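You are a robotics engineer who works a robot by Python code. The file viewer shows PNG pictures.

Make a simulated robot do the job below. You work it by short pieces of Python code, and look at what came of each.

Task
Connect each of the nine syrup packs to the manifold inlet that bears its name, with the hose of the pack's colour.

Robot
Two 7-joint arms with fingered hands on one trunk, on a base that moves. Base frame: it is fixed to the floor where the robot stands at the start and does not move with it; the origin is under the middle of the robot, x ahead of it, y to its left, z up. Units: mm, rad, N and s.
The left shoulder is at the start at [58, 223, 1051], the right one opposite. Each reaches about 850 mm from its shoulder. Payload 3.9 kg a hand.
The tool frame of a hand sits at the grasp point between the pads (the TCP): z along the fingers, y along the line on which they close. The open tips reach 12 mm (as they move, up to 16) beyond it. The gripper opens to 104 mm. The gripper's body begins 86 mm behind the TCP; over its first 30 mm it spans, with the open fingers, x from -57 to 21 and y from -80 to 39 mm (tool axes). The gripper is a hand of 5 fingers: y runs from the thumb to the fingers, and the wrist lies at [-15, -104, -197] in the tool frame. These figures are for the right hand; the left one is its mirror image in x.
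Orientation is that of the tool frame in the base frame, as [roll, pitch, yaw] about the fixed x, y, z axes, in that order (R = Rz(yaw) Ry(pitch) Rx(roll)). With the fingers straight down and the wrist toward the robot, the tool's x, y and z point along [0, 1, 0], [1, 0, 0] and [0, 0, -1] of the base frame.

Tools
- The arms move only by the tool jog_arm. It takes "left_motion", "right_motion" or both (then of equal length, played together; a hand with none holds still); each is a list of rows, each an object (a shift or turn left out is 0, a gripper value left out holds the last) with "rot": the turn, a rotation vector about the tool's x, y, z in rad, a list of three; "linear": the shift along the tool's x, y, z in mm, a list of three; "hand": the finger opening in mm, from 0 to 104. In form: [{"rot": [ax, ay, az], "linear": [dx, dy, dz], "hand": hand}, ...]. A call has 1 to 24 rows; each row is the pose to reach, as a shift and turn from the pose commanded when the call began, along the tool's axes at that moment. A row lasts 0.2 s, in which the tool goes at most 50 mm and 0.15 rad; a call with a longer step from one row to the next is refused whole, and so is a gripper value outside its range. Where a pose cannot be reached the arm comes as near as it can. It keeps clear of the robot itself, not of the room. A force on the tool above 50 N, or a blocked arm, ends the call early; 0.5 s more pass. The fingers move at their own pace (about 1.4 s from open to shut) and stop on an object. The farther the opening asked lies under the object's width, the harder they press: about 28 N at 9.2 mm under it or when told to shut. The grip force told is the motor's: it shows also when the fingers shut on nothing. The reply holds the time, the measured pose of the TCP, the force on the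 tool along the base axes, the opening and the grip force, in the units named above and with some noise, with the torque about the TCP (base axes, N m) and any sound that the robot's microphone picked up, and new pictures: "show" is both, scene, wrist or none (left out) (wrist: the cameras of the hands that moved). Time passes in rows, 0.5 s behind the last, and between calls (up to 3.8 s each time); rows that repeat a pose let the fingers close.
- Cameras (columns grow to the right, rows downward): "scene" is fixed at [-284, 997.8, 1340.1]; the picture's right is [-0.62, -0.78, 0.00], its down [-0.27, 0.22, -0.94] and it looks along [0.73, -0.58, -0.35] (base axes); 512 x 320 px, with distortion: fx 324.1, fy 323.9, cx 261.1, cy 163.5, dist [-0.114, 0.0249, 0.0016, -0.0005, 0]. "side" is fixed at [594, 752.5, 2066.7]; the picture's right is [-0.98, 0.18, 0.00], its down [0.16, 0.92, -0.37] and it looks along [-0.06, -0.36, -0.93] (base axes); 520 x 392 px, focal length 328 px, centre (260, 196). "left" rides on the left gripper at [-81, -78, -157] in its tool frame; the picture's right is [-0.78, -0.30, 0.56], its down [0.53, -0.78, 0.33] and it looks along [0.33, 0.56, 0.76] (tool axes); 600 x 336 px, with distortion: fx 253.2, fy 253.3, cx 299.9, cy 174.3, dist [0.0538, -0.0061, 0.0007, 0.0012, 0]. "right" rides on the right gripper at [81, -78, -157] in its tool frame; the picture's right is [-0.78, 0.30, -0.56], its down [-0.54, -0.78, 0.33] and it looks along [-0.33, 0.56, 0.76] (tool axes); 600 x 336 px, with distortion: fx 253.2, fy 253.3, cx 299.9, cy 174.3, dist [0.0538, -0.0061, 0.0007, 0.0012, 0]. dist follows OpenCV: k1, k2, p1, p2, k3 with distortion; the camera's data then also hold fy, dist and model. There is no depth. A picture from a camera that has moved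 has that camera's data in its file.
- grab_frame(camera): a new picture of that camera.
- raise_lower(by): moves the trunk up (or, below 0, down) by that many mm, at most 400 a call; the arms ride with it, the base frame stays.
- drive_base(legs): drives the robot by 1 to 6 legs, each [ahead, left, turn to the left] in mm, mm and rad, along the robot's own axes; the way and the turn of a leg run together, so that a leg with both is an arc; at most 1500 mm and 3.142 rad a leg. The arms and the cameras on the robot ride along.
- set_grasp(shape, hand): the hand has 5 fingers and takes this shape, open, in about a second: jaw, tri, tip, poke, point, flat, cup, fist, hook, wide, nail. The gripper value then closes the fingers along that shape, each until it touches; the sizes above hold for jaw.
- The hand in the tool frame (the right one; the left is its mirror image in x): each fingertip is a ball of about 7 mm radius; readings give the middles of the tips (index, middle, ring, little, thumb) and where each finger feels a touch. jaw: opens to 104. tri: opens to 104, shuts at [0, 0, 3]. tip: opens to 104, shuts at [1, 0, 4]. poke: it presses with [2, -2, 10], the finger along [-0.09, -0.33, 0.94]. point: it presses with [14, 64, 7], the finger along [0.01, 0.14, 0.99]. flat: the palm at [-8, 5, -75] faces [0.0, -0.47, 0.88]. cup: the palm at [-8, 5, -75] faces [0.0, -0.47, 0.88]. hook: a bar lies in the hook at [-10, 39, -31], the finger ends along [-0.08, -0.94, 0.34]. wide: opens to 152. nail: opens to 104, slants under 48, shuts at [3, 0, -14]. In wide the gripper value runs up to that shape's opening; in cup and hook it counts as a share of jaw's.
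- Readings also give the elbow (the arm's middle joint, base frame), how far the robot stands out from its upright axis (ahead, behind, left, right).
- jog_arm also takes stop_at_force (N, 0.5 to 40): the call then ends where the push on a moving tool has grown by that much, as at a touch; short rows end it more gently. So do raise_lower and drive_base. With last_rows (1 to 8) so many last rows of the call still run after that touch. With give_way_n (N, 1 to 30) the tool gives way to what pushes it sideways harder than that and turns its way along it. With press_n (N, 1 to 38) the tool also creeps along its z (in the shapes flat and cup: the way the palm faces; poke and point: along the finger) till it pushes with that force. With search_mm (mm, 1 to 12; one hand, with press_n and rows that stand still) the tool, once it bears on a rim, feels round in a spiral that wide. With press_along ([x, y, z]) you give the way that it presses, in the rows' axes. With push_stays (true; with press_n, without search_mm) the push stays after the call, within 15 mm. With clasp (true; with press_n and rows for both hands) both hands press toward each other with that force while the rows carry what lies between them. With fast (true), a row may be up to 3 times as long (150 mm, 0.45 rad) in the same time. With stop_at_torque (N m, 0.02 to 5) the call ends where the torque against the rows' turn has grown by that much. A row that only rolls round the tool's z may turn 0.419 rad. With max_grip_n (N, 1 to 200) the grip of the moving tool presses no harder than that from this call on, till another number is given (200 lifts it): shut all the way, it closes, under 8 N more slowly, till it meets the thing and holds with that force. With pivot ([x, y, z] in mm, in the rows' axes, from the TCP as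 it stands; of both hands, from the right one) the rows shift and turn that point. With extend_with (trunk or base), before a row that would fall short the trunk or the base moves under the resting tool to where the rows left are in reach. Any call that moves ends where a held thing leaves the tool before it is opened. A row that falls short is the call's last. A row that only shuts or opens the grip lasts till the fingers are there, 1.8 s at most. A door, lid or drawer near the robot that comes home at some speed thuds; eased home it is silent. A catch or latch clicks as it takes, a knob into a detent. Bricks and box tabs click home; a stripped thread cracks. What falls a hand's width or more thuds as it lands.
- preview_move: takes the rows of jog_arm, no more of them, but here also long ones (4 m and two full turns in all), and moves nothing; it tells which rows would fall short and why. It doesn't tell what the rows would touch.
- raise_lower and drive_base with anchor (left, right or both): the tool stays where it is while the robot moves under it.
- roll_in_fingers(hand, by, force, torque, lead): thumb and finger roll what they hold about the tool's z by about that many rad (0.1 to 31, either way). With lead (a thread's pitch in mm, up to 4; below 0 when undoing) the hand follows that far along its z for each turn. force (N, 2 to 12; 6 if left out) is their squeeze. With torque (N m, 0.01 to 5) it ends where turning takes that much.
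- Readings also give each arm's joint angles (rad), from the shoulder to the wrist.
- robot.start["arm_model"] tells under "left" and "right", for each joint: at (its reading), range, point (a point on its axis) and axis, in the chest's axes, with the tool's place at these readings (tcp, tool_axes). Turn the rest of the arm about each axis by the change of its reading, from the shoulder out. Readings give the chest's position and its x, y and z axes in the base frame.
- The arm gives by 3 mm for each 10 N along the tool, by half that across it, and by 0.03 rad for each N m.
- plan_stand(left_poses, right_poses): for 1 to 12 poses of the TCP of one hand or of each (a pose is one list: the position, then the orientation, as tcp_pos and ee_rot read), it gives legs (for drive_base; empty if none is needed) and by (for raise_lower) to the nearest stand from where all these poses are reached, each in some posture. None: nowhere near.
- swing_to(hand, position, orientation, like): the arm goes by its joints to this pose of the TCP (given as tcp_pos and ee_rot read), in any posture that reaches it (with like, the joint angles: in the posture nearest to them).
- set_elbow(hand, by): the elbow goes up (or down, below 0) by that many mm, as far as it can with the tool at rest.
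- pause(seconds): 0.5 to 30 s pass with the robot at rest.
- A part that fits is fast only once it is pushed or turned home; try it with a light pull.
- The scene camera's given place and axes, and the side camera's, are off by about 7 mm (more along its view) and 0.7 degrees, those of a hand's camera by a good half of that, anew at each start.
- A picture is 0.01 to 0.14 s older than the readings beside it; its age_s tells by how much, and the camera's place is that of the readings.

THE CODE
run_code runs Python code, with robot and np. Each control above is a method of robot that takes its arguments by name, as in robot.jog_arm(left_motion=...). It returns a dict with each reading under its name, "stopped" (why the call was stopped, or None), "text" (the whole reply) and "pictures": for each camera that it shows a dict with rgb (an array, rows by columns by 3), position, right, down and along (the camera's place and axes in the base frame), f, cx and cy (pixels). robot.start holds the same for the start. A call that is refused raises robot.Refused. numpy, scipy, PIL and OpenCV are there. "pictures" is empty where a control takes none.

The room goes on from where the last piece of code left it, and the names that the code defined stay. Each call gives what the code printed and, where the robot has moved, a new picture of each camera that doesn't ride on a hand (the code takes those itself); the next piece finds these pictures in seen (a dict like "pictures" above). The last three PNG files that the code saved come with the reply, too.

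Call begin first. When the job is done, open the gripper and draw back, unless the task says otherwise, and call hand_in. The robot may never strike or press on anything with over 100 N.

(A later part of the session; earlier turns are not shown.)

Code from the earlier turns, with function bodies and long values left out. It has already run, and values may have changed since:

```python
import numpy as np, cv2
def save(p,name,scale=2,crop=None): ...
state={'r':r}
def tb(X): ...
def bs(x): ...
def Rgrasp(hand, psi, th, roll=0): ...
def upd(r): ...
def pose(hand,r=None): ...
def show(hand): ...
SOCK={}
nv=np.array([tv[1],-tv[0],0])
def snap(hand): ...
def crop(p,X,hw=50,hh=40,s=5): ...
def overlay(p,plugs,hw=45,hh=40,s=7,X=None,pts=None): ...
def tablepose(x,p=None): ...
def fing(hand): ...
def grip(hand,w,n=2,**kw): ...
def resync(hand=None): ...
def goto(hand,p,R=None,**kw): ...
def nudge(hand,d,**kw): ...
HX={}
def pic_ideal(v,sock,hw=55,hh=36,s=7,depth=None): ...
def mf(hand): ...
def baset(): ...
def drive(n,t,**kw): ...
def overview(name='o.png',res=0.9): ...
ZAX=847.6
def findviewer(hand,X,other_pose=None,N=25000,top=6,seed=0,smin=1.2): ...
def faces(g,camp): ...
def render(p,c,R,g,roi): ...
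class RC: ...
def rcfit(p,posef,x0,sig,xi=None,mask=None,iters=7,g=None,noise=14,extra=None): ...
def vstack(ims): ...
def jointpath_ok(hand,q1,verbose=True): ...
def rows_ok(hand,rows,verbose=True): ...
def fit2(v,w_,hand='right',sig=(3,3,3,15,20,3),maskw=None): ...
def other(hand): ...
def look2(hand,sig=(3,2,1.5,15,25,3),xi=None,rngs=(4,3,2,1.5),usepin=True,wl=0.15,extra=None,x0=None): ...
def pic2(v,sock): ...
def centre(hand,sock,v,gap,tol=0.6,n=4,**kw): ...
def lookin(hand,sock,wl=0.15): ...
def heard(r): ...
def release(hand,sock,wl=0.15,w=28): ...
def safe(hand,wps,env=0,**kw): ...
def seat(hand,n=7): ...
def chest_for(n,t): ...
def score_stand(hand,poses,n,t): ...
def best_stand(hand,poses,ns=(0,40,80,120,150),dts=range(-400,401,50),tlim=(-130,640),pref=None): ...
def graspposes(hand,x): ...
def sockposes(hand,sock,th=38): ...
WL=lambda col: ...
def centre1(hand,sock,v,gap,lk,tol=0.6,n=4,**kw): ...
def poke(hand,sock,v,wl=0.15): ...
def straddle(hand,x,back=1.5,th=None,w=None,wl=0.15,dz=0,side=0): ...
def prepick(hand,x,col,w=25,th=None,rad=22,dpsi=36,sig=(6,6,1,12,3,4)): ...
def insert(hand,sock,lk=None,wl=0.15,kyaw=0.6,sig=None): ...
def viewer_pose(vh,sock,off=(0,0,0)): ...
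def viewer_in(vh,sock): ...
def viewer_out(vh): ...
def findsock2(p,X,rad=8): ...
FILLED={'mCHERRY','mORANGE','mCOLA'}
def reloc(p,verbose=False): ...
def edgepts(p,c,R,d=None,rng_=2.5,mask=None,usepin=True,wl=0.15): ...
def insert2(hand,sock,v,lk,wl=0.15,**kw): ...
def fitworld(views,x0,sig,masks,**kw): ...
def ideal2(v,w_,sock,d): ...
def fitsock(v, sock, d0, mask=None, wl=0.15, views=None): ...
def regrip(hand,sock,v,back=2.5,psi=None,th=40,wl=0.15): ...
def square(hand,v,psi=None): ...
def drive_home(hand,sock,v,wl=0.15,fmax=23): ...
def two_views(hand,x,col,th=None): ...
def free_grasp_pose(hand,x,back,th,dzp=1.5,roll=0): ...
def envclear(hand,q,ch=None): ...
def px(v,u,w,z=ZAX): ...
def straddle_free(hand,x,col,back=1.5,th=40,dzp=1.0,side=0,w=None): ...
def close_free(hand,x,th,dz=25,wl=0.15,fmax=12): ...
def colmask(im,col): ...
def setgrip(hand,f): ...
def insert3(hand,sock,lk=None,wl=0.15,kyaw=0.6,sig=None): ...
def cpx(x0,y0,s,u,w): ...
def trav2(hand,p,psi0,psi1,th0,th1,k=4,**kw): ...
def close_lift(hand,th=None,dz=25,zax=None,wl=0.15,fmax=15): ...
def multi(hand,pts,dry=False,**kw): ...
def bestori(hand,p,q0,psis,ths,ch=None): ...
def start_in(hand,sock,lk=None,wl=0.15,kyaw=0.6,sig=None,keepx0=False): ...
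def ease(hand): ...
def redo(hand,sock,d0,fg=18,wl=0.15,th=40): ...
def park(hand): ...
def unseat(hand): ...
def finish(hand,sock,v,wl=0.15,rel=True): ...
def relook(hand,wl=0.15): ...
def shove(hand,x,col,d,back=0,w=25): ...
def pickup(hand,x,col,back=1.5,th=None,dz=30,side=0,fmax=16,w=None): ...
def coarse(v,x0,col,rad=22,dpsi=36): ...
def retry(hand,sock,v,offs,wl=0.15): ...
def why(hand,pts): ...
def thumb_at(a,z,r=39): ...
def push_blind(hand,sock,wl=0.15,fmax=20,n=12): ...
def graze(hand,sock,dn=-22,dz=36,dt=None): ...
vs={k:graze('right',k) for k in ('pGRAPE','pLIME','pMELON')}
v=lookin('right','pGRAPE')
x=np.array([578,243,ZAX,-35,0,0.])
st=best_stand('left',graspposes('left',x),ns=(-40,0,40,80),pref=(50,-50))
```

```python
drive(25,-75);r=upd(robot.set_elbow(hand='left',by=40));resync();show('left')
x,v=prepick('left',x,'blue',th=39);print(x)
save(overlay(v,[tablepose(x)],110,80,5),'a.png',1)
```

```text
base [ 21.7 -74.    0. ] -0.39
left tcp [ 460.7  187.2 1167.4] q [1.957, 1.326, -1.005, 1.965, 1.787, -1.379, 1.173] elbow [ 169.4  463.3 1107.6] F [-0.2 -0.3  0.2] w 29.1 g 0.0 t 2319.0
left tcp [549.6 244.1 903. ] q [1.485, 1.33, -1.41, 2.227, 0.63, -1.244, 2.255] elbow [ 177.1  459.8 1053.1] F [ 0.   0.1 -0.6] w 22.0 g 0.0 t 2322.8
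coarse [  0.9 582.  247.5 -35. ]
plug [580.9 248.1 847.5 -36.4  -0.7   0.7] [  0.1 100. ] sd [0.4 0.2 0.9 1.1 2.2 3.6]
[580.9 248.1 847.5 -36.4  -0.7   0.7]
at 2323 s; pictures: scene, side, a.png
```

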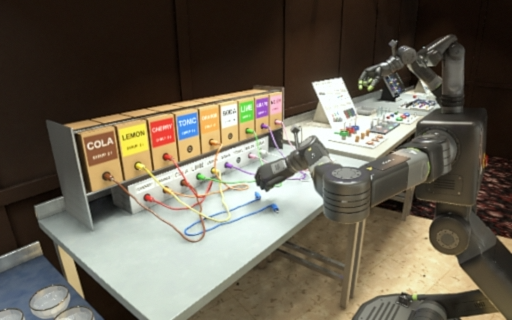

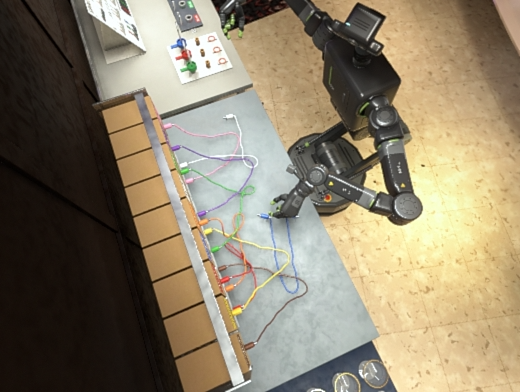

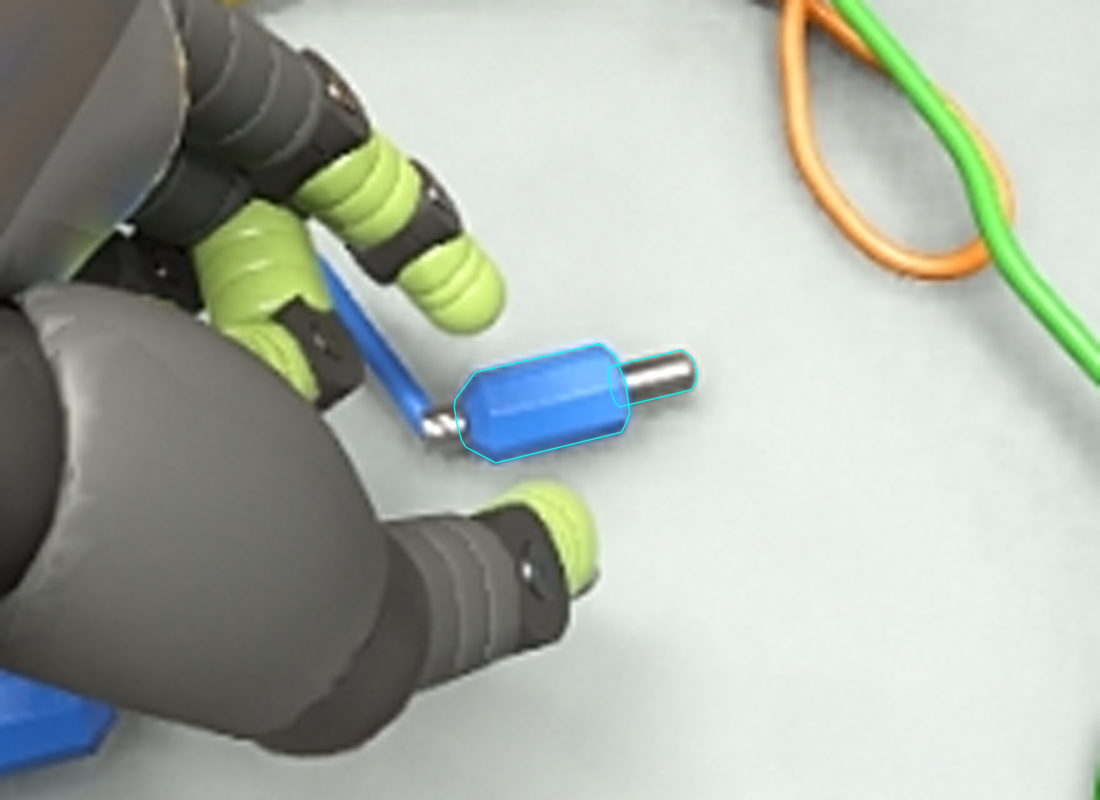

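```python
ok=pickup('left',x,'blue',th=38,dz=35);print(ok);show('left')
if ok:
    multi('left',[(600,190,895,-45,38),(620,140,905,-50,38)],step=10,hold=1,stop_at_force=3);show('left');fing('left')
    s=overview('b.png')
```

```text
plug [579.7 246.8 847.5 -36.9  -0.7   0.6] [  0.1 100. ] sd [0.2 0.1 0.3 0.7 1.6 1.9]
corr [ -1.7  -2.1 -14.2]
left tcp [576.8 248.7 853.4] q [1.386, 1.264, -1.443, 2.089, 0.532, -1.124, 2.25] elbow [ 192.9  455.7 1035.6] F [-0.3 -0.3 -0.1] w 22.0 g 0.0 t 2327.0
t 2327.0 w 22.0 g 0.0 idx [0.1, 20.0, 4.9] th [-0.6, -20.9, 3.5] touch None
seat z 853.2 F [-0.4  0.2  1.5] [None, None, None, None, [5.4, -22.3, 12.1]]
t 2331.4 w 13.8 g 7.5 idx [0.3, 14.0, 4.3] th [-1.6, -13.2, 3.0] touch [[-0.5, 11.2, 4.4], None, None, None, [-0.2, -8.2, 4.0]]
tool z 852.3999623979955 tcp z 851.6
ns 0 inhand [ 0.8  1.8 -2.1  0.6  2.  -0.1] fit 0.05 89 | tip [604.5 231.2 847.5] yaw -36.3 pitch -0.1
ns 0 inhand [ 0.7  1.7 -1.9  0.6  2.  -0. ] fit 0.05 88 | tip [604.4 231.2 847.7] yaw -36.2 pitch -0.2
t 2332.9 w 13.8 g 7.2 idx [0.3, 14.0, 4.3] th [-0.3, -12.4, 3.0] touch [[0.3, 9.7, 3.4], None, None, None, [0.6, -7.9, 3.8]]
ns 0 inhand [ 0.4  1.7 -1.9 -0.5  2.4 -0.2] fit 0.08 96 | tip [603.1 230.5 880.8] yaw -37.4 pitch 0.2
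True
left tcp [575.9 249.  885.8] q [1.431, 1.272, -1.405, 2.103, 0.613, -1.166, 2.192] elbow [ 190.   454.2 1047.7] F [ 0.1 -0.3 -0.2] w 13.8 g 7.2 t 2332.9
check: err 0.000 margin 0.44 minJ4 1.98 clear (112, 'table') qend [1.5, 1.01, -1.4, 1.98, 0.69, -1.15, 2.05]
left tcp [620.8 139.3 905.1] q [1.517, 1.009, -1.405, 1.983, 0.695, -1.152, 2.054] elbow [ 262.9  415.  1040.5] F [-0.4  0.2 -0.6] w 14.2 g 7.3 t 2338.2
t 2338.2 w 14.2 g 7.3 idx [0.3, 14.0, 4.3] th [-1.4, -11.9, 1.9] touch [[-0.9, 10.3, 3.4], None, None, None, [-1.3, -7.4, 3.3]]
at 2339 s; pictures: scene, side, a.png, b.png
```

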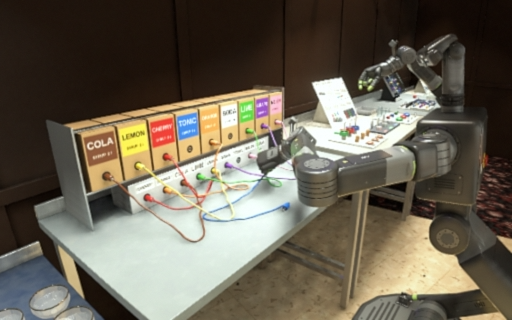

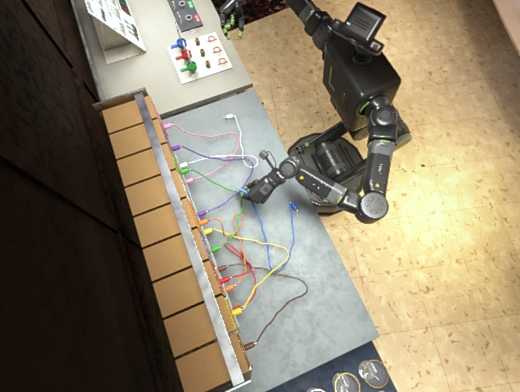

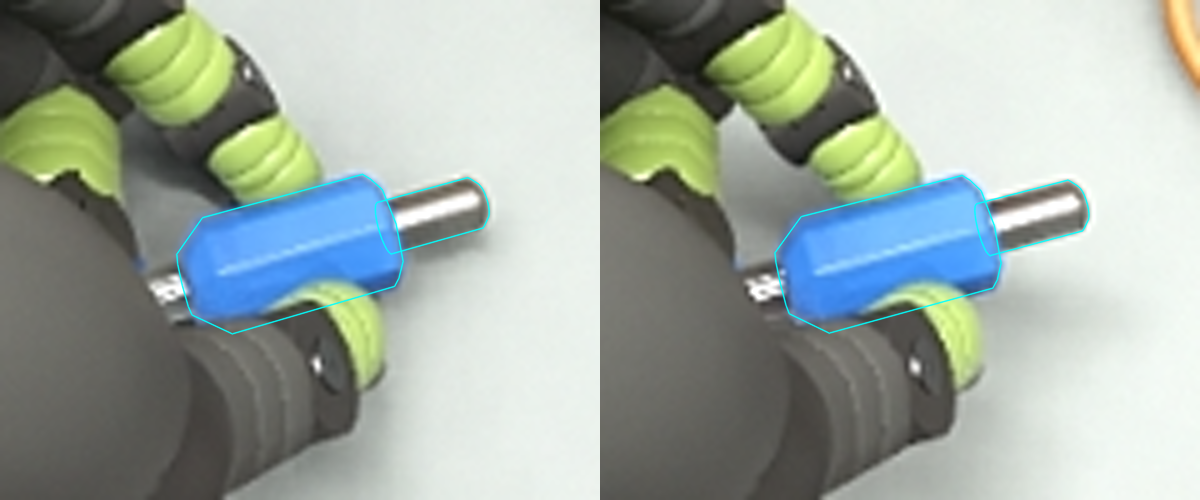

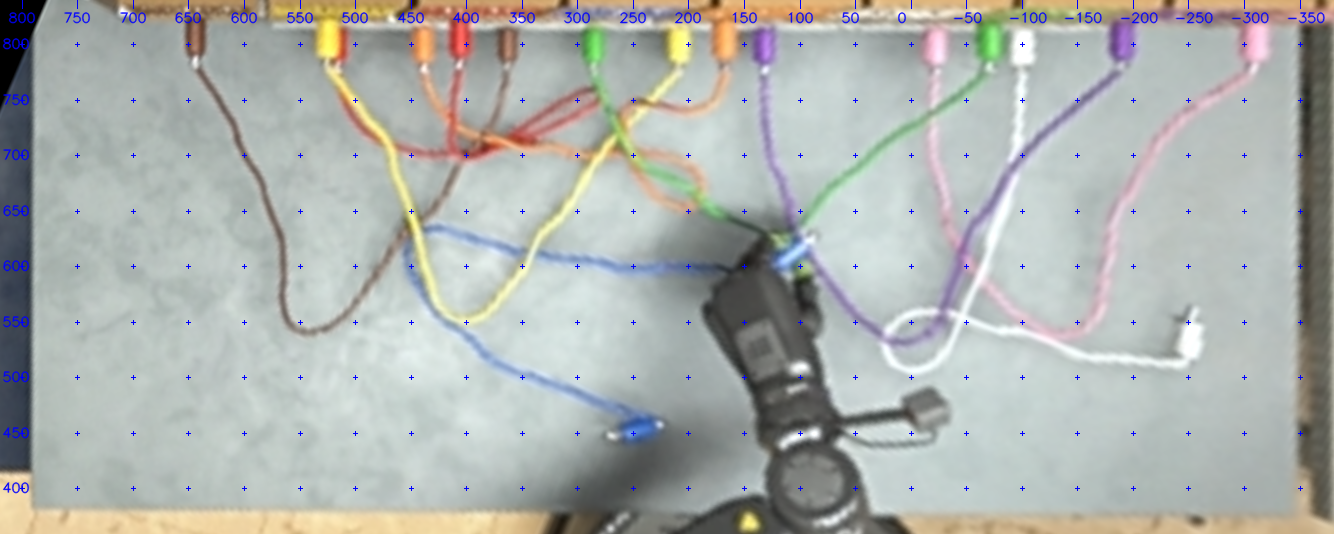

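```python
drive(58,-200,anchor='left');show('left')
pts=[(700,125,915,-35,38),(755,108,897,-8,38)]
multi('left',pts,step=10,hold=2,stop_at_force=3);show('left');fing('left')
v=relook('left');save(v,'a.png',2)
s=overview('b.png')
```

```text
base [  64.6 -200.     0. ] -0.27
left tcp [620.7 140.5 905.9] q [1.463, 1.365, -1.377, 1.997, 0.86, -0.883, 1.805] elbow [ 199.5  339.3 1063. ] F [ 0.1 -0.1 -0.5] w 13.4 g 6.7 t 2341.9
check: err 0.000 margin 0.47 minJ4 1.45 clear (78, 'rack') qend [1.52, 0.7, -1.39, 1.45, 0.54, -1.54, 2.4]
left tcp [756.  109.  899.2] q [1.515, 0.691, -1.37, 1.463, 0.52, -1.562, 2.398] elbow [ 374.7  216.1 1028.9] F [-1.1  0.9 -0.6] w 13.4 g 7.3 t 2348.2
t 2348.2 w 13.4 g 7.3 idx [-1.3, 14.3, 4.4] th [-0.4, -12.7, 3.2] touch [[-0.3, 9.4, 4.4], None, None, None, [-2.4, -8.6, 2.5]]
ns 2 inhand [ 0.5  0.9 -1.9 -0.7  6.9  0.1] fit 0.09 94 | tip [786.8 105.4 895.4] yaw -8.6 pitch 4.9
at 2348 s; pictures: scene, side, a.png, b.png
```

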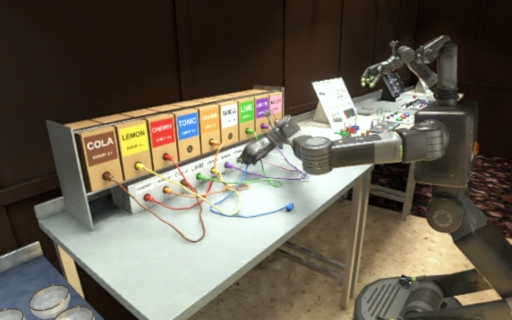

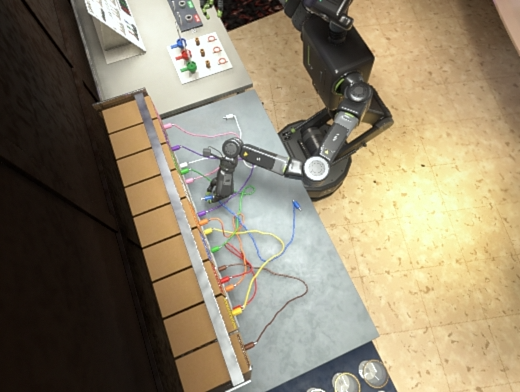

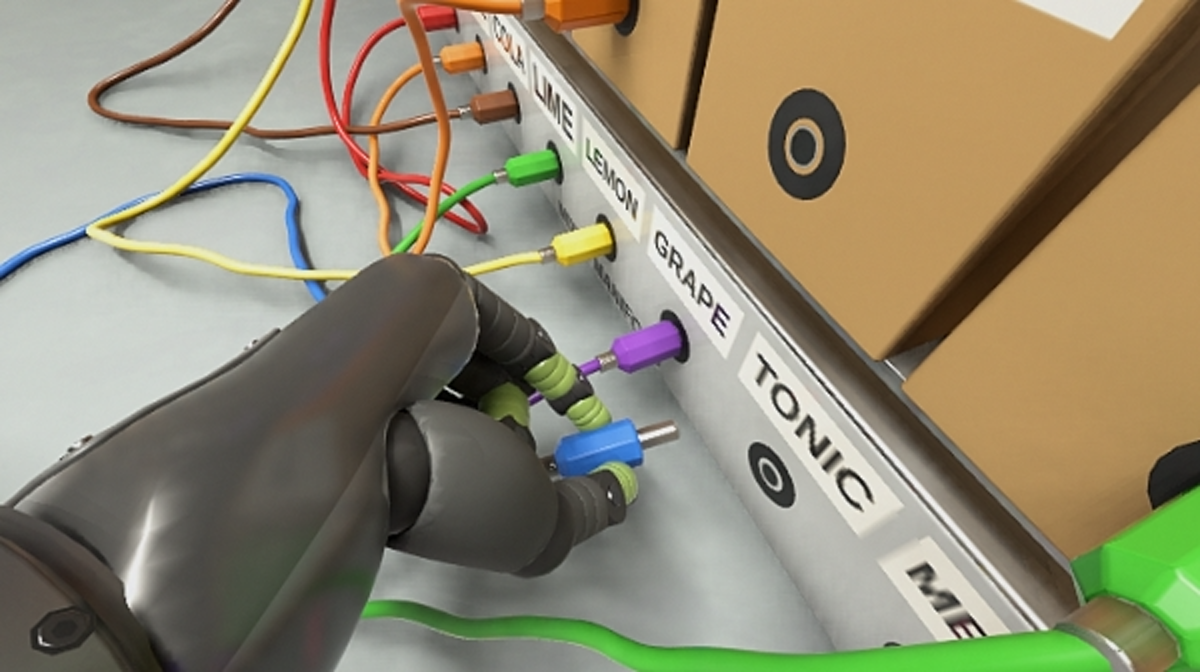

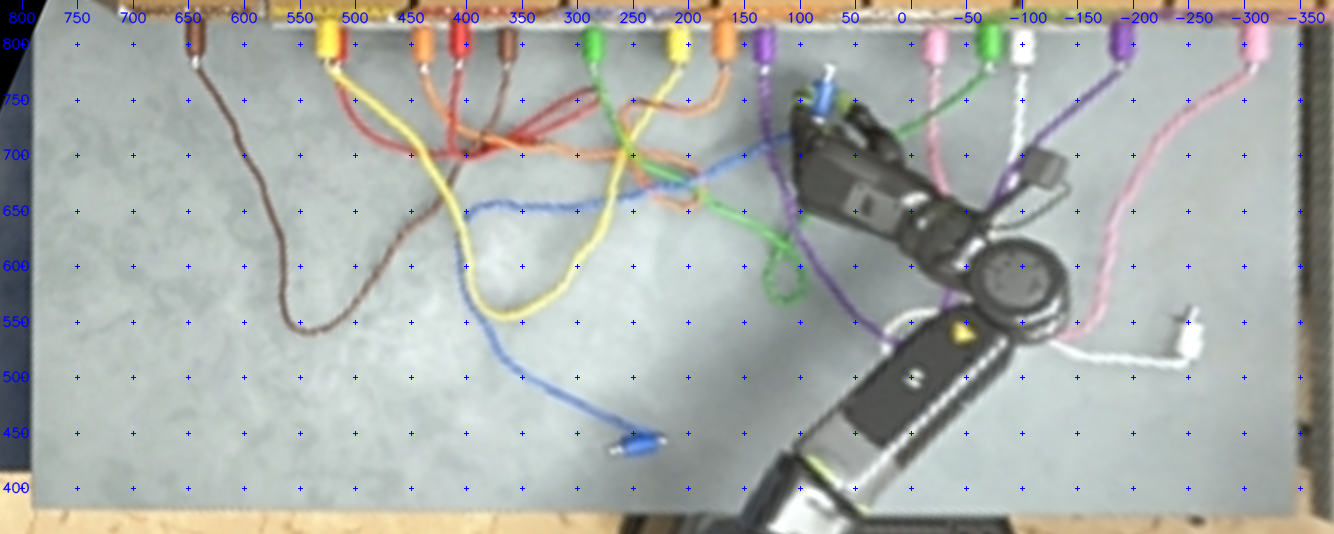

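```python
HX['left'][2]=-1.5
goto('left',bs([768,85,888]),Rgrasp('left',0,37),step=5,hold=2,stop_at_force=3);show('left')
v,ok=start_in('left','mTONIC');print(ok)
```

```text
left tcp [768.   83.9 887.1] q [1.524, 0.536, -1.388, 1.299, 0.511, -1.656, 2.489] elbow [ 400.9  171.1 1025.5] F [0.1 0.3 0. ] w 13.4 g 7.2 t 2350.2
check: err 0.000 margin 0.36 minJ4 1.04 clear (13, 'rack') qend [1.54, 0.42, -1.39, 1.04, 0.52, -1.56, 2.41]
ns 1 inhand [ 0.7  0.7 -1.5 -0.7  8.6  0.1] fit 0.09 87 | tip [804.4  78.8 879.7] yaw -0.3 pitch 4.4
  err [12.5  0.6  0. ]
ns 1 inhand [ 0.7  0.7 -1.5 -0.4  7.9  0.1] fit 0.1 89 | tip [811.3  79.8 880.2] yaw 0.1 pitch 3.9
  err [ 5.6 -0.4 -0.5]
ns 1 inhand [ 0.7  0.7 -1.5 -0.1  7.7  0.1] fit 0.08 90 | tip [811.6  79.3 879.7] yaw 0.3 pitch 3.7
  err [5.4 0.  0. ]
left tcp [790.1  78.4 881.7] q [1.531, 0.454, -1.377, 1.138, 0.511, -1.609, 2.436] elbow [ 412.4  146.6 1029.5] F [-0.2  0.9 -0.8] w 13.5 g 7.6 t 2356.0
ns 0 inhand [ 0.4  0.7 -1.5 -0.9  7.6  0.1] fit 0.09 54 | tip [821.6  79.7 878.3] yaw -0.5 pitch 3.5
tip err [-4.7 -0.3  1.4] centre err [24.5 -0.6  3.2]
True
at 2356 s; pictures: scene, side, a.png
```

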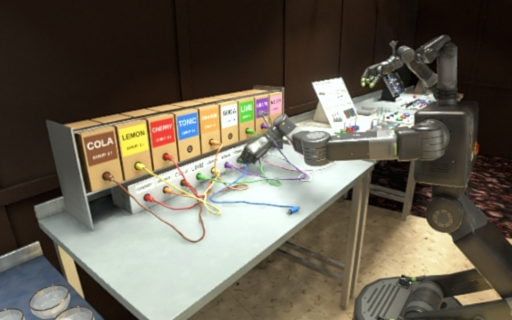

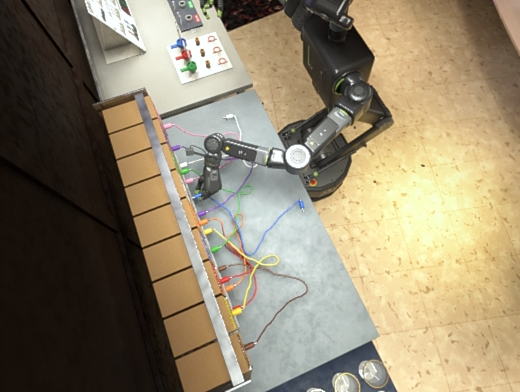

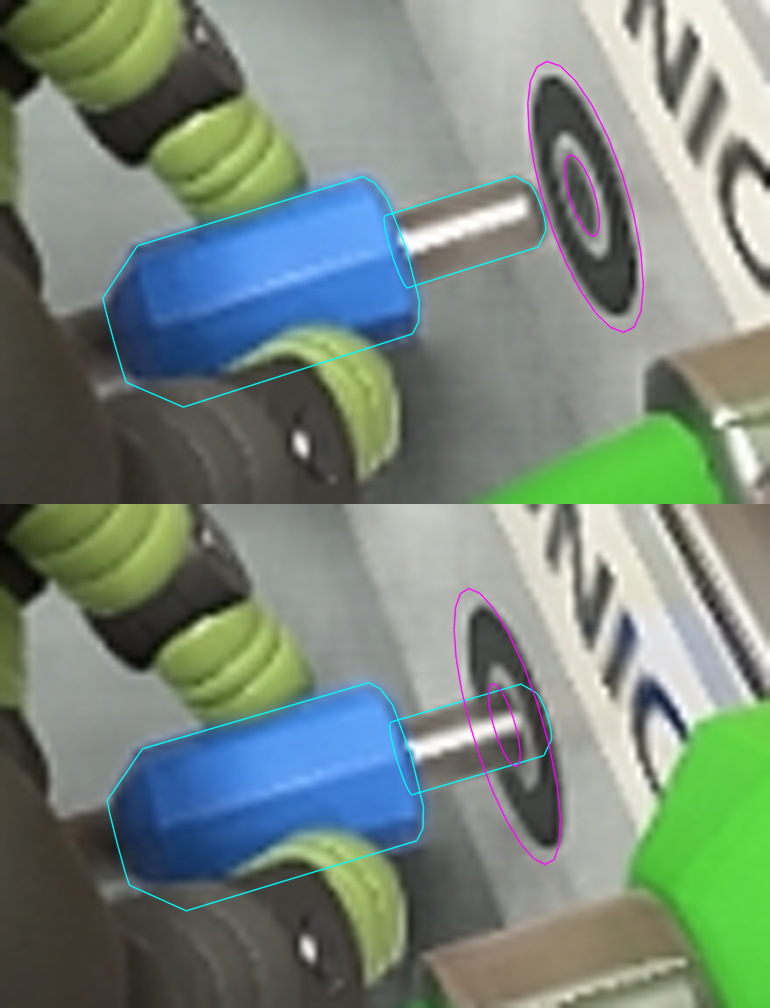

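```python
def push_feel(hand,fmax=20,n=12):
    snapd=False
    for i in range(n):
        f=mf(hand);ft=state['r'][hand+'_fingertips']
        if f[0]<-fmax or abs(ft[0][0]-ft[4][0])>7: print('limit');break
        lat=np.clip(0.25*f[1:],-0.8,0.8)
        r=nudge(hand,[2.5 if f[0]>-12 else 2,lat[0],lat[1]],step=1,hold=3)
        snapd=snapd or any('snap' in l for l in heard(r))
        ft=r[hand+'_fingertips'];print('  tcp',tb(pose(hand)[0]),'F',mf(hand),'tips',ft[0],ft[4])
        if snapd or r.get('stopped'):break
    return snapd
nudge('left',[0.8,0,1.5],step=1,hold=3);print(mf('left'))
sn=push_feel('left');print(sn)
v=snap('left');save(v,'a.png',2)
```

```text
[-1.5 -0.1 -0.2]
  tcp [793.6  80.  884.5] F [-2.9  0.3  0.2] tips [-0.4, 13.9, 3.1] [0.3, -12.2, 2.6]
  tcp [794.6  78.8 882.8] F [-7.1  0.   0. ] tips [-0.4, 13.9, 3.1] [2.0, -11.0, 1.5]
  tcp [797.5  78.6 883.4] F [-5.5  0.3  0. ] tips [-0.4, 13.9, 3.1] [0.6, -11.7, 2.8]
  !! off target 3.6 0.006
  tcp [798.5  79.3 884.9] F [-10.1  -0.6   0.2] tips [-0.4, 13.9, 3.1] [0.6, -11.7, 2.8]
  !! off target 5.2 0.009
  tcp [799.2  78.7 884.5] F [-11.7  -0.2   0.2] tips [-0.4, 13.9, 3.1] [2.2, -10.4, 3.3]
  !! off target 6.0 0.007
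  tcp [800.8  78.1 884.4] F [-14.6  -1.4   0.7] tips [-0.4, 13.9, 3.1] [2.2, -10.4, 3.3]
  >> heard: snap
  tcp [804.   78.  884.2] F [-10.2  -0.6  -0.6] tips [-0.4, 13.9, 3.1] [1.1, -11.8, 2.8]
True
at 2367 s; pictures: scene, side, a.png
```

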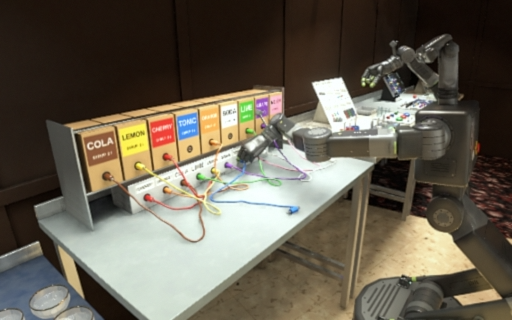

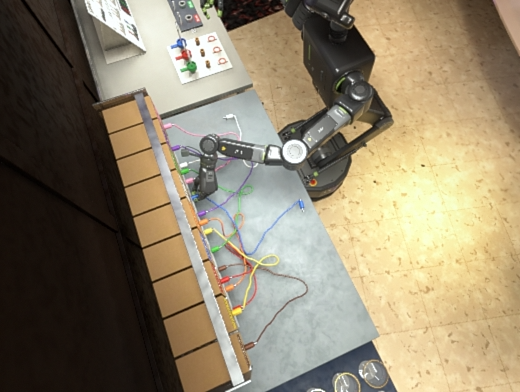

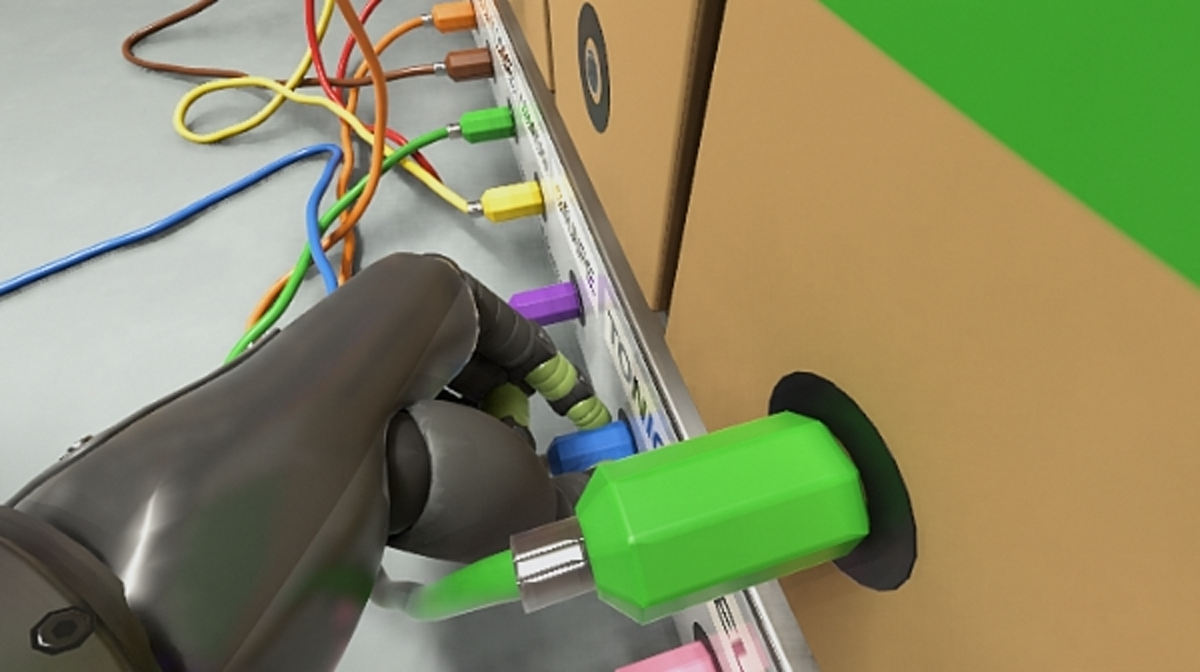

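```python
def letgo(hand,pull=1.5,w=28):
    for i in range(10):
        f=mf(hand)
        if f[0]>pull:break
        nudge(hand,[-2.5 if f[0]<-5 else -1.0,*np.clip(0.2*f[1:],-.5,.5)],step=1,hold=3)
    print('pull',mf(hand),tb(pose(hand)[0]));ok=mf(hand)[0]>pull
    nudge(hand,[1.5,0,0],hold=1);grip(hand,w,2);fing(hand);resync(hand);return ok
FILLED.add('mTONIC')
print(letgo('left'))
nudge('left',[-14,2,28],step=8);nudge('left',[-35,25,25],step=12,hold=1,stop_at_force=3)
v=snap('left');save(v,'a.png',2)
multi('left',[(700,120,975,-5,38),(640,130,1030,-30,40)],step=20,stop_at_force=4)
park('left');show('left');s=overview('b.png')
```

```text
!! off target 4.8 0.007
  !! off target 5.3 0.007
  !! off target 4.9 0.007
pull [ 2.4 -0.6  0.7] [801.6  77.2 883.4]
  !! off target 3.8 0.007
t 2374.1 w 26.5 g 0.1 idx [-0.7, 20.8, 3.9] th [-0.6, -22.3, 3.1] touch None
True
check: err 0.000 margin 0.22 minJ4 1.55 clear (96, 'rack') qend [1.65, 1.16, -1.19, 2.0, 0.86, -1.48, 2.05]
left tcp [ 497.6   69.6 1169.4] q [1.829, 1.321, -0.876, 1.958, 1.765, -1.408, 1.168] elbow [ 208.4  338.6 1103. ] F [-0.   1.1  0.5] w 26.5 g 0.1 t 2388.2
at 2388 s; pictures: scene, side, a.png, b.png
```

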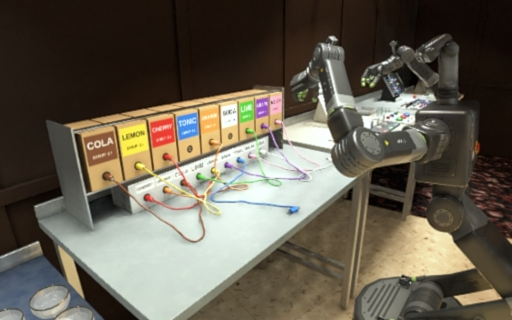

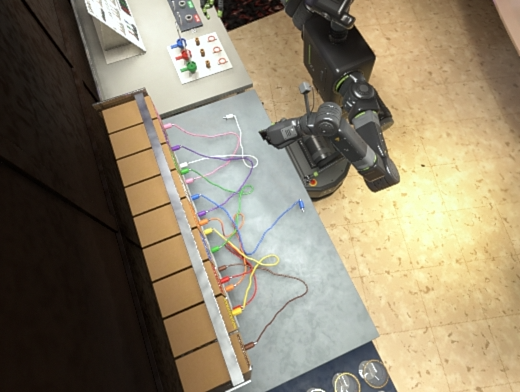

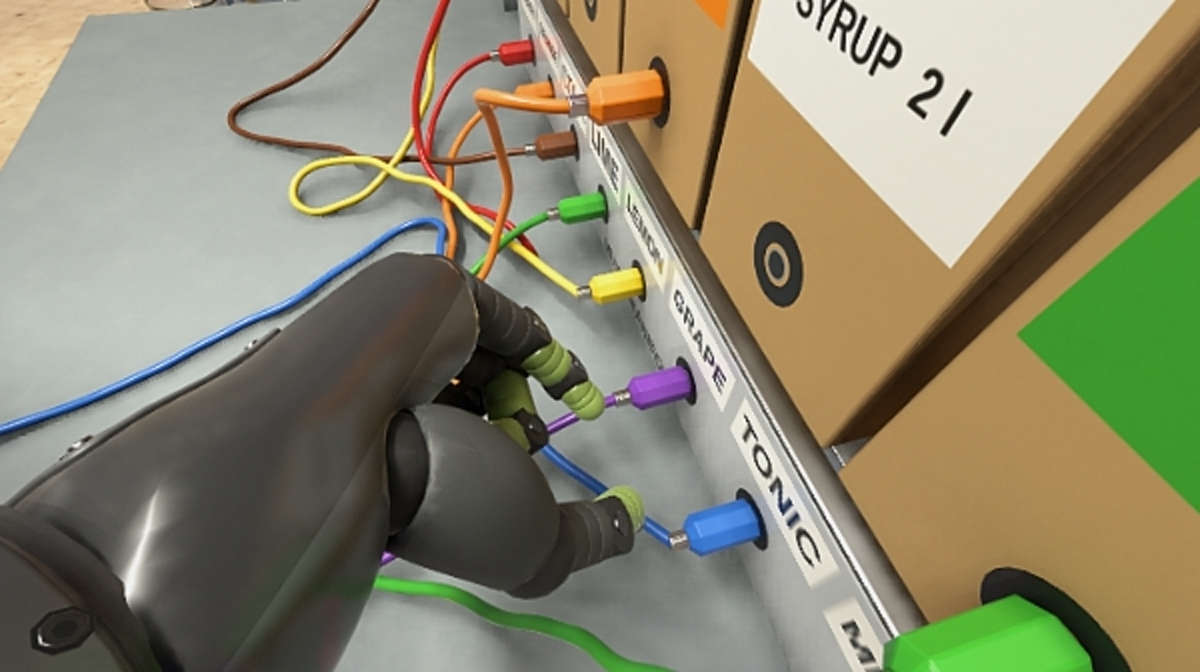

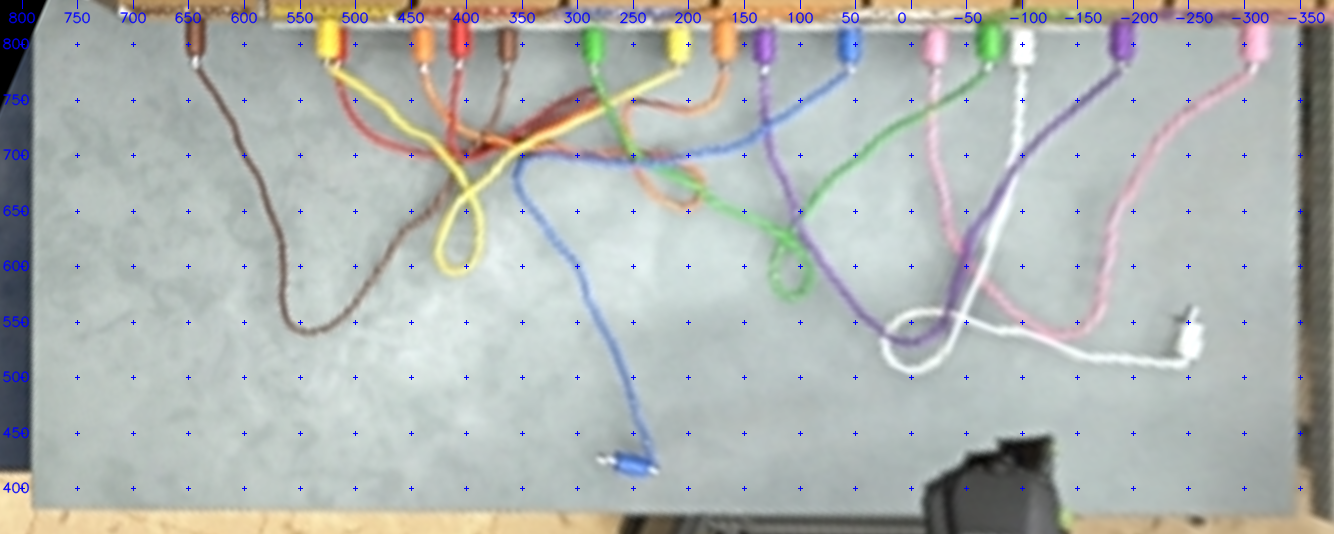

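```python
x=np.array([424,260,ZAX,80,0,0.])
st=best_stand('right',graspposes('right',x),ns=(-80,-40,0,40),pref=(0,200));print(st)
drive(*st);show('right')
x,v=prepick('right',x,'blue',th=38);print(x)
save(overlay(v,[tablepose(x)],110,80,5),'a.png',1)
```

```text
[(np.float64(0.45), -40, 207), (np.float64(0.43), 0, 157), (np.float64(0.55), -40, 157), (np.float64(0.58), -80, 207), (np.float64(0.65), -80, 157)]
(-40, np.float64(206.86291669368552))
base [-41.2 213.3   0. ] -0.39
right tcp [ 389.1  -58.3 1169.8] q [2.19, 1.365, -1.293, 1.967, 1.84, -1.312, 1.14] elbow [  80.  -329.6 1126.2] F [-0.   0.3  0.1] w 26.6 g 0.0 t 2391.2
  !! off target 4.9 0.003
right tcp [406.  240.  902.3] q [1.716, 0.579, -1.691, 2.26, 0.628, -1.196, 2.297] elbow [ 291.4 -174.2 1078.1] F [ 0.5 -0.3  0. ] w 25.4 g 0.1 t 2395.3
coarse [  0.9 424.  262.   80. ]
plug [424.  261.6 847.2  76.9  -1.2  -0.8] [ 0.1 72. ] sd [0.5 0.3 1.  1.1 2.2 3.7]
[424.  261.6 847.2  76.9  -1.2  -0.8]
at 2395 s; pictures: scene, side, a.png
```

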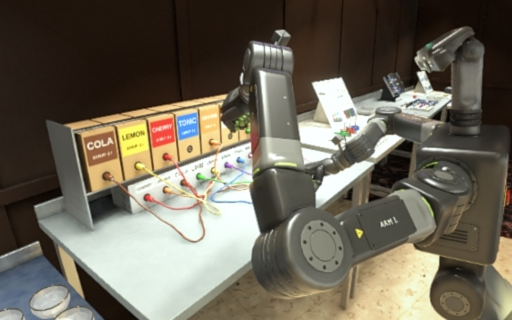

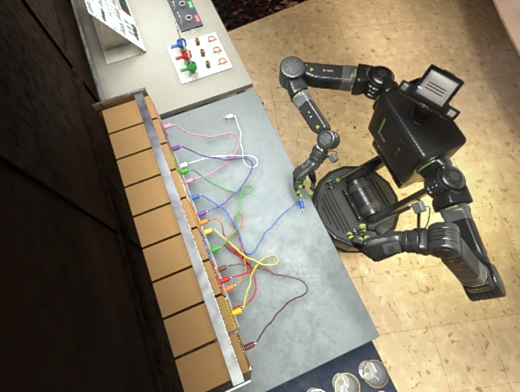

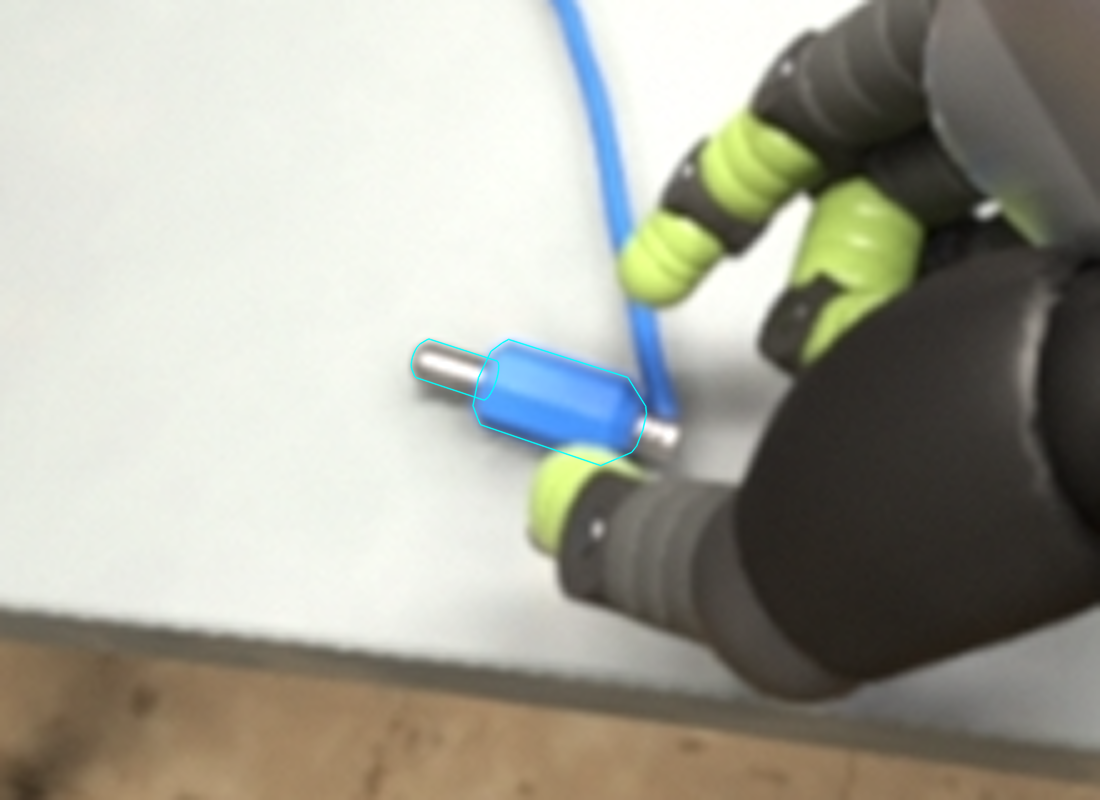

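```python
ok=pickup('right',x,'blue',th=38,dz=35,back=0.5,side=-1.5);print(ok);show('right')
```

```text
plug [425.  261.3 847.2  78.1  -1.6  -1. ] [ 0.1 73. ] sd [0.2 0.2 0.3 0.9 1.6 2. ]
corr [  2.    0.8 -13.8]
right tcp [423.4 259.7 852.3] q [1.597, 0.485, -1.745, 2.142, 0.482, -1.194, 2.351] elbow [ 301.1 -149.1 1044.2] F [0.6 0.6 1.4] w 25.3 g 0.1 t 2399.1
t 2399.1 w 25.3 g 0.1 idx [-0.5, 19.7, 3.9] th [0.1, -20.4, 3.0] touch [None, None, None, None, [-4.6, -22.2, 11.3]]
seat z 852.3 F [-0.1 -0.3  0.3] [None, None, None, None, [-4.6, -22.2, 11.3]]
t 2401.6 w 12.3 g 7.7 idx [-0.7, 12.7, 4.5] th [0.1, -13.9, 3.3] touch [[-0.5, 9.4, 3.8], None, None, None, [1.5, -8.1, 2.7]]
tool z 852.52613598304 tcp z 852.2
ns 0 inhand [-0.5 -0.6 -2.3  3.8  1.5  0.5] fit 0.21 92 | tip [427.4 290.2 847.2] yaw 81.7 pitch -0.7
ns 0 inhand [-0.5 -0.7 -2.6  3.9  1.7  0.5] fit 0.18 89 | tip [427.5 290.1 847. ] yaw 81.8 pitch -0.6
t 2403.0 w 12.3 g 7.8 idx [-0.7, 12.7, 4.5] th [0.1, -13.9, 3.3] touch [[-0.1, 8.7, 4.0], None, None, None, [0.9, -7.9, 2.8]]
ns 0 inhand [-0.6 -0.5 -2.8  2.5  2.4  0.1] fit 0.11 93 | tip [428.1 290.1 884. ] yaw 80.3 pitch 0.2
True
right tcp [423.  259.1 888.2] q [1.674, 0.494, -1.698, 2.171, 0.59, -1.222, 2.327] elbow [ 305.  -151.1 1069.2] F [ 0.5 -0.1 -0.2] w 12.3 g 7.8 t 2403.0
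at 2403 s; pictures: scene, side, a.png
```

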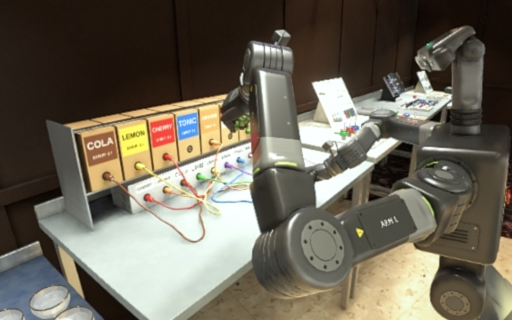

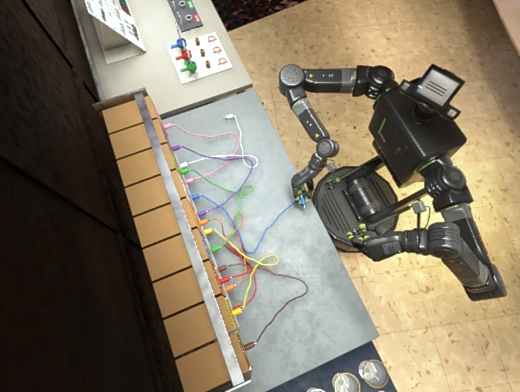

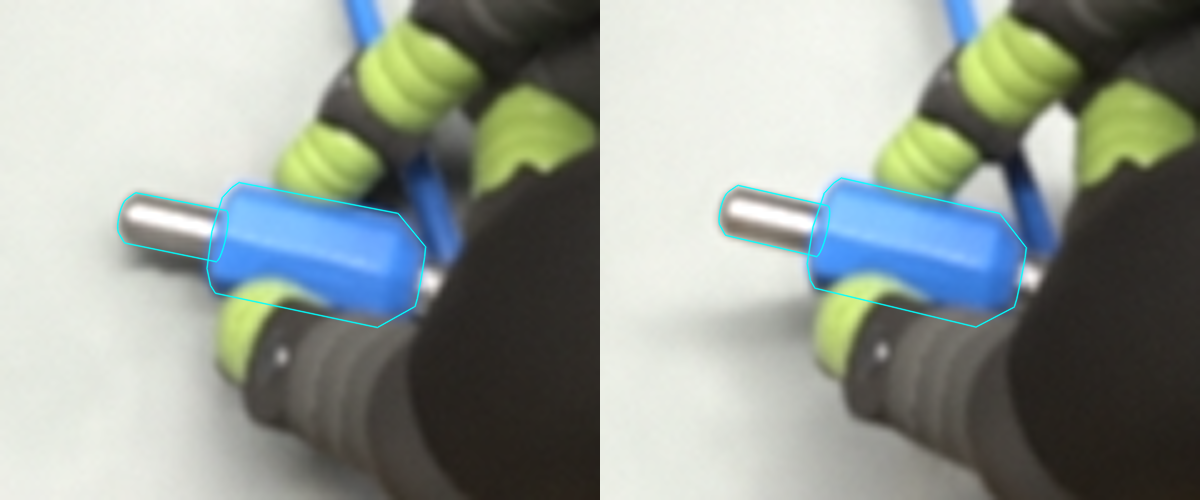

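```python
multi('right',[(415,265,1000,80,42),(410,290,1170,80,55)],step=15,hold=1,stop_at_force=3);show('right');fing('right')
st=best_stand('right',sockposes('right','pTONIC'),ns=(40,80,100),tlim=(-130,640),pref=(80,560));print(st)
drive(-30,400,anchor='right');show('right')
s=overview('b.png')
```

```text
check: err 0.000 margin 0.32 minJ4 2.04 clear (151, 'table') qend [2.06, 0.49, -1.28, 2.04, 1.15, -1.2, 2.23]
right tcp [ 408.6  290.6 1170.5] q [2.061, 0.501, -1.283, 2.047, 1.15, -1.199, 2.236] elbow [ 283.2 -152.3 1189.5] F [-0.  -0.2  0.2] w 12.2 g 6.9 t 2415.5
t 2415.5 w 12.2 g 6.9 idx [0.7, 12.4, 3.8] th [1.3, -14.1, 4.0] touch [[0.2, 9.0, 4.1], None, None, None, [1.1, -7.4, 2.4]]
[(np.float64(0.39), 80, 634), (np.float64(0.38), 40, 634), (np.float64(0.35), 40, 584), (np.float64(0.34), 80, 584), (np.float64(0.35), 100, 634)]
(80, np.float64(633.6444964236381))
base [-32.7 399.2   0. ] -0.44
right tcp [ 407.9  288.3 1170.1] q [1.929, 1.093, -1.087, 2.197, 1.508, -1.103, 1.772] elbow [ 173.7 -106.7 1127.8] F [-0.   0.8 -0.2] w 13.2 g 7.4 t 2420.7
at 2421 s; pictures: scene, side, b.png
```

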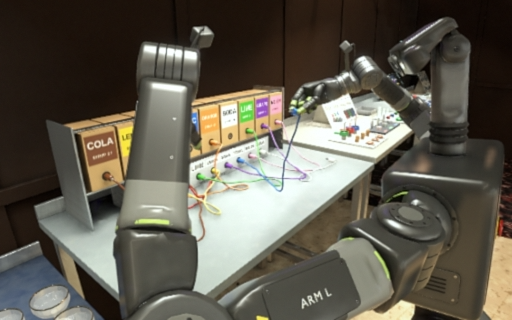

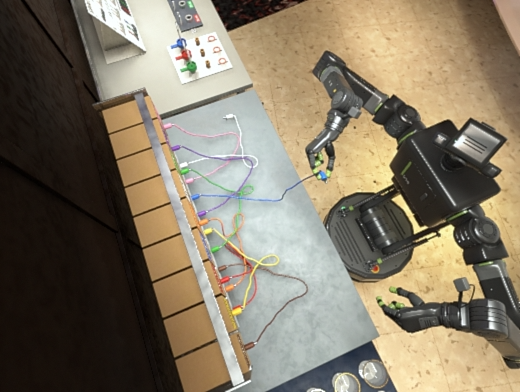

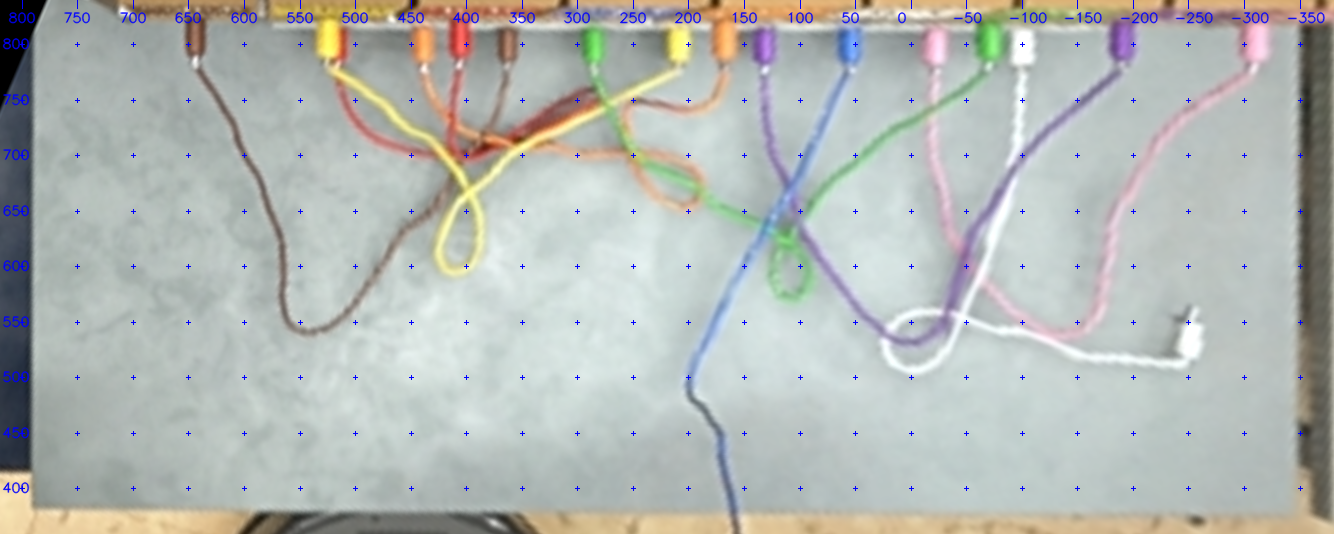

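```python
multi('right',[(530,320,1130,62,48)],step=15,hold=1,stop_at_force=3)
drive(75,600,anchor='right');show('right');show('left')
r=upd(robot.set_elbow(hand='right',by=40));resync()
pts=[(640,334,1050,25,40),(720,334,1002,0,37)]
multi('right',pts,step=15,hold=2,stop_at_force=3);show('right');fing('right')
v=relook('right')
save(overlay(v,[v['plug']],110,80,4),'a.png',1);s=overview('b.png')
```

```text
check: err 0.000 margin 0.36 minJ4 1.94 clear (255, 'table') qend [1.95, 0.74, -1.3, 1.94, 1.09, -1.3, 2.03]
base [ 78.  600.5   0. ] -0.56
right tcp [ 530.2  317.6 1130.5] q [1.829, 1.463, -1.049, 2.176, 1.511, -1.182, 1.569] elbow [ 173.7   51.6 1094.2] F [ 0.6 -0.1  0.1] w 13.3 g 7.3 t 2431.7
left tcp [ 516.2  866.3 1168.8] q [1.812, 1.319, -0.859, 1.96, 1.759, -1.41, 1.169] elbow [ 228.4 1131.5 1104. ] F [-0.6  0.2 -0.4] w 26.5 g 0.1 t 2431.7
check: err 0.000 margin 0.09 minJ4 1.57 clear (106, 'rack') qend [1.74, 0.59, -1.41, 1.57, 0.7, -1.92, 2.51]
right tcp [ 721.1  334.5 1001.9] q [1.744, 0.604, -1.403, 1.585, 0.705, -1.925, 2.512] elbow [ 403.2  203.3 1092.4] F [-0.1 -0.4 -0.3] w 13.0 g 6.9 t 2443.4
t 2443.4 w 13.0 g 6.9 idx [-0.4, 12.6, 4.7] th [0.7, -12.3, 3.5] touch [[1.0, 9.2, 4.4], None, None, None, [1.2, -7.8, 2.2]]
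ns 2 inhand [-0.5 -0.4 -2.7 -0.7  4.3 -0.4] fit 0.15 89 | tip [749.2 333.6 998.1] yaw -0.6 pitch 1.2
at 2443 s; pictures: scene, side, a.png, b.png
```

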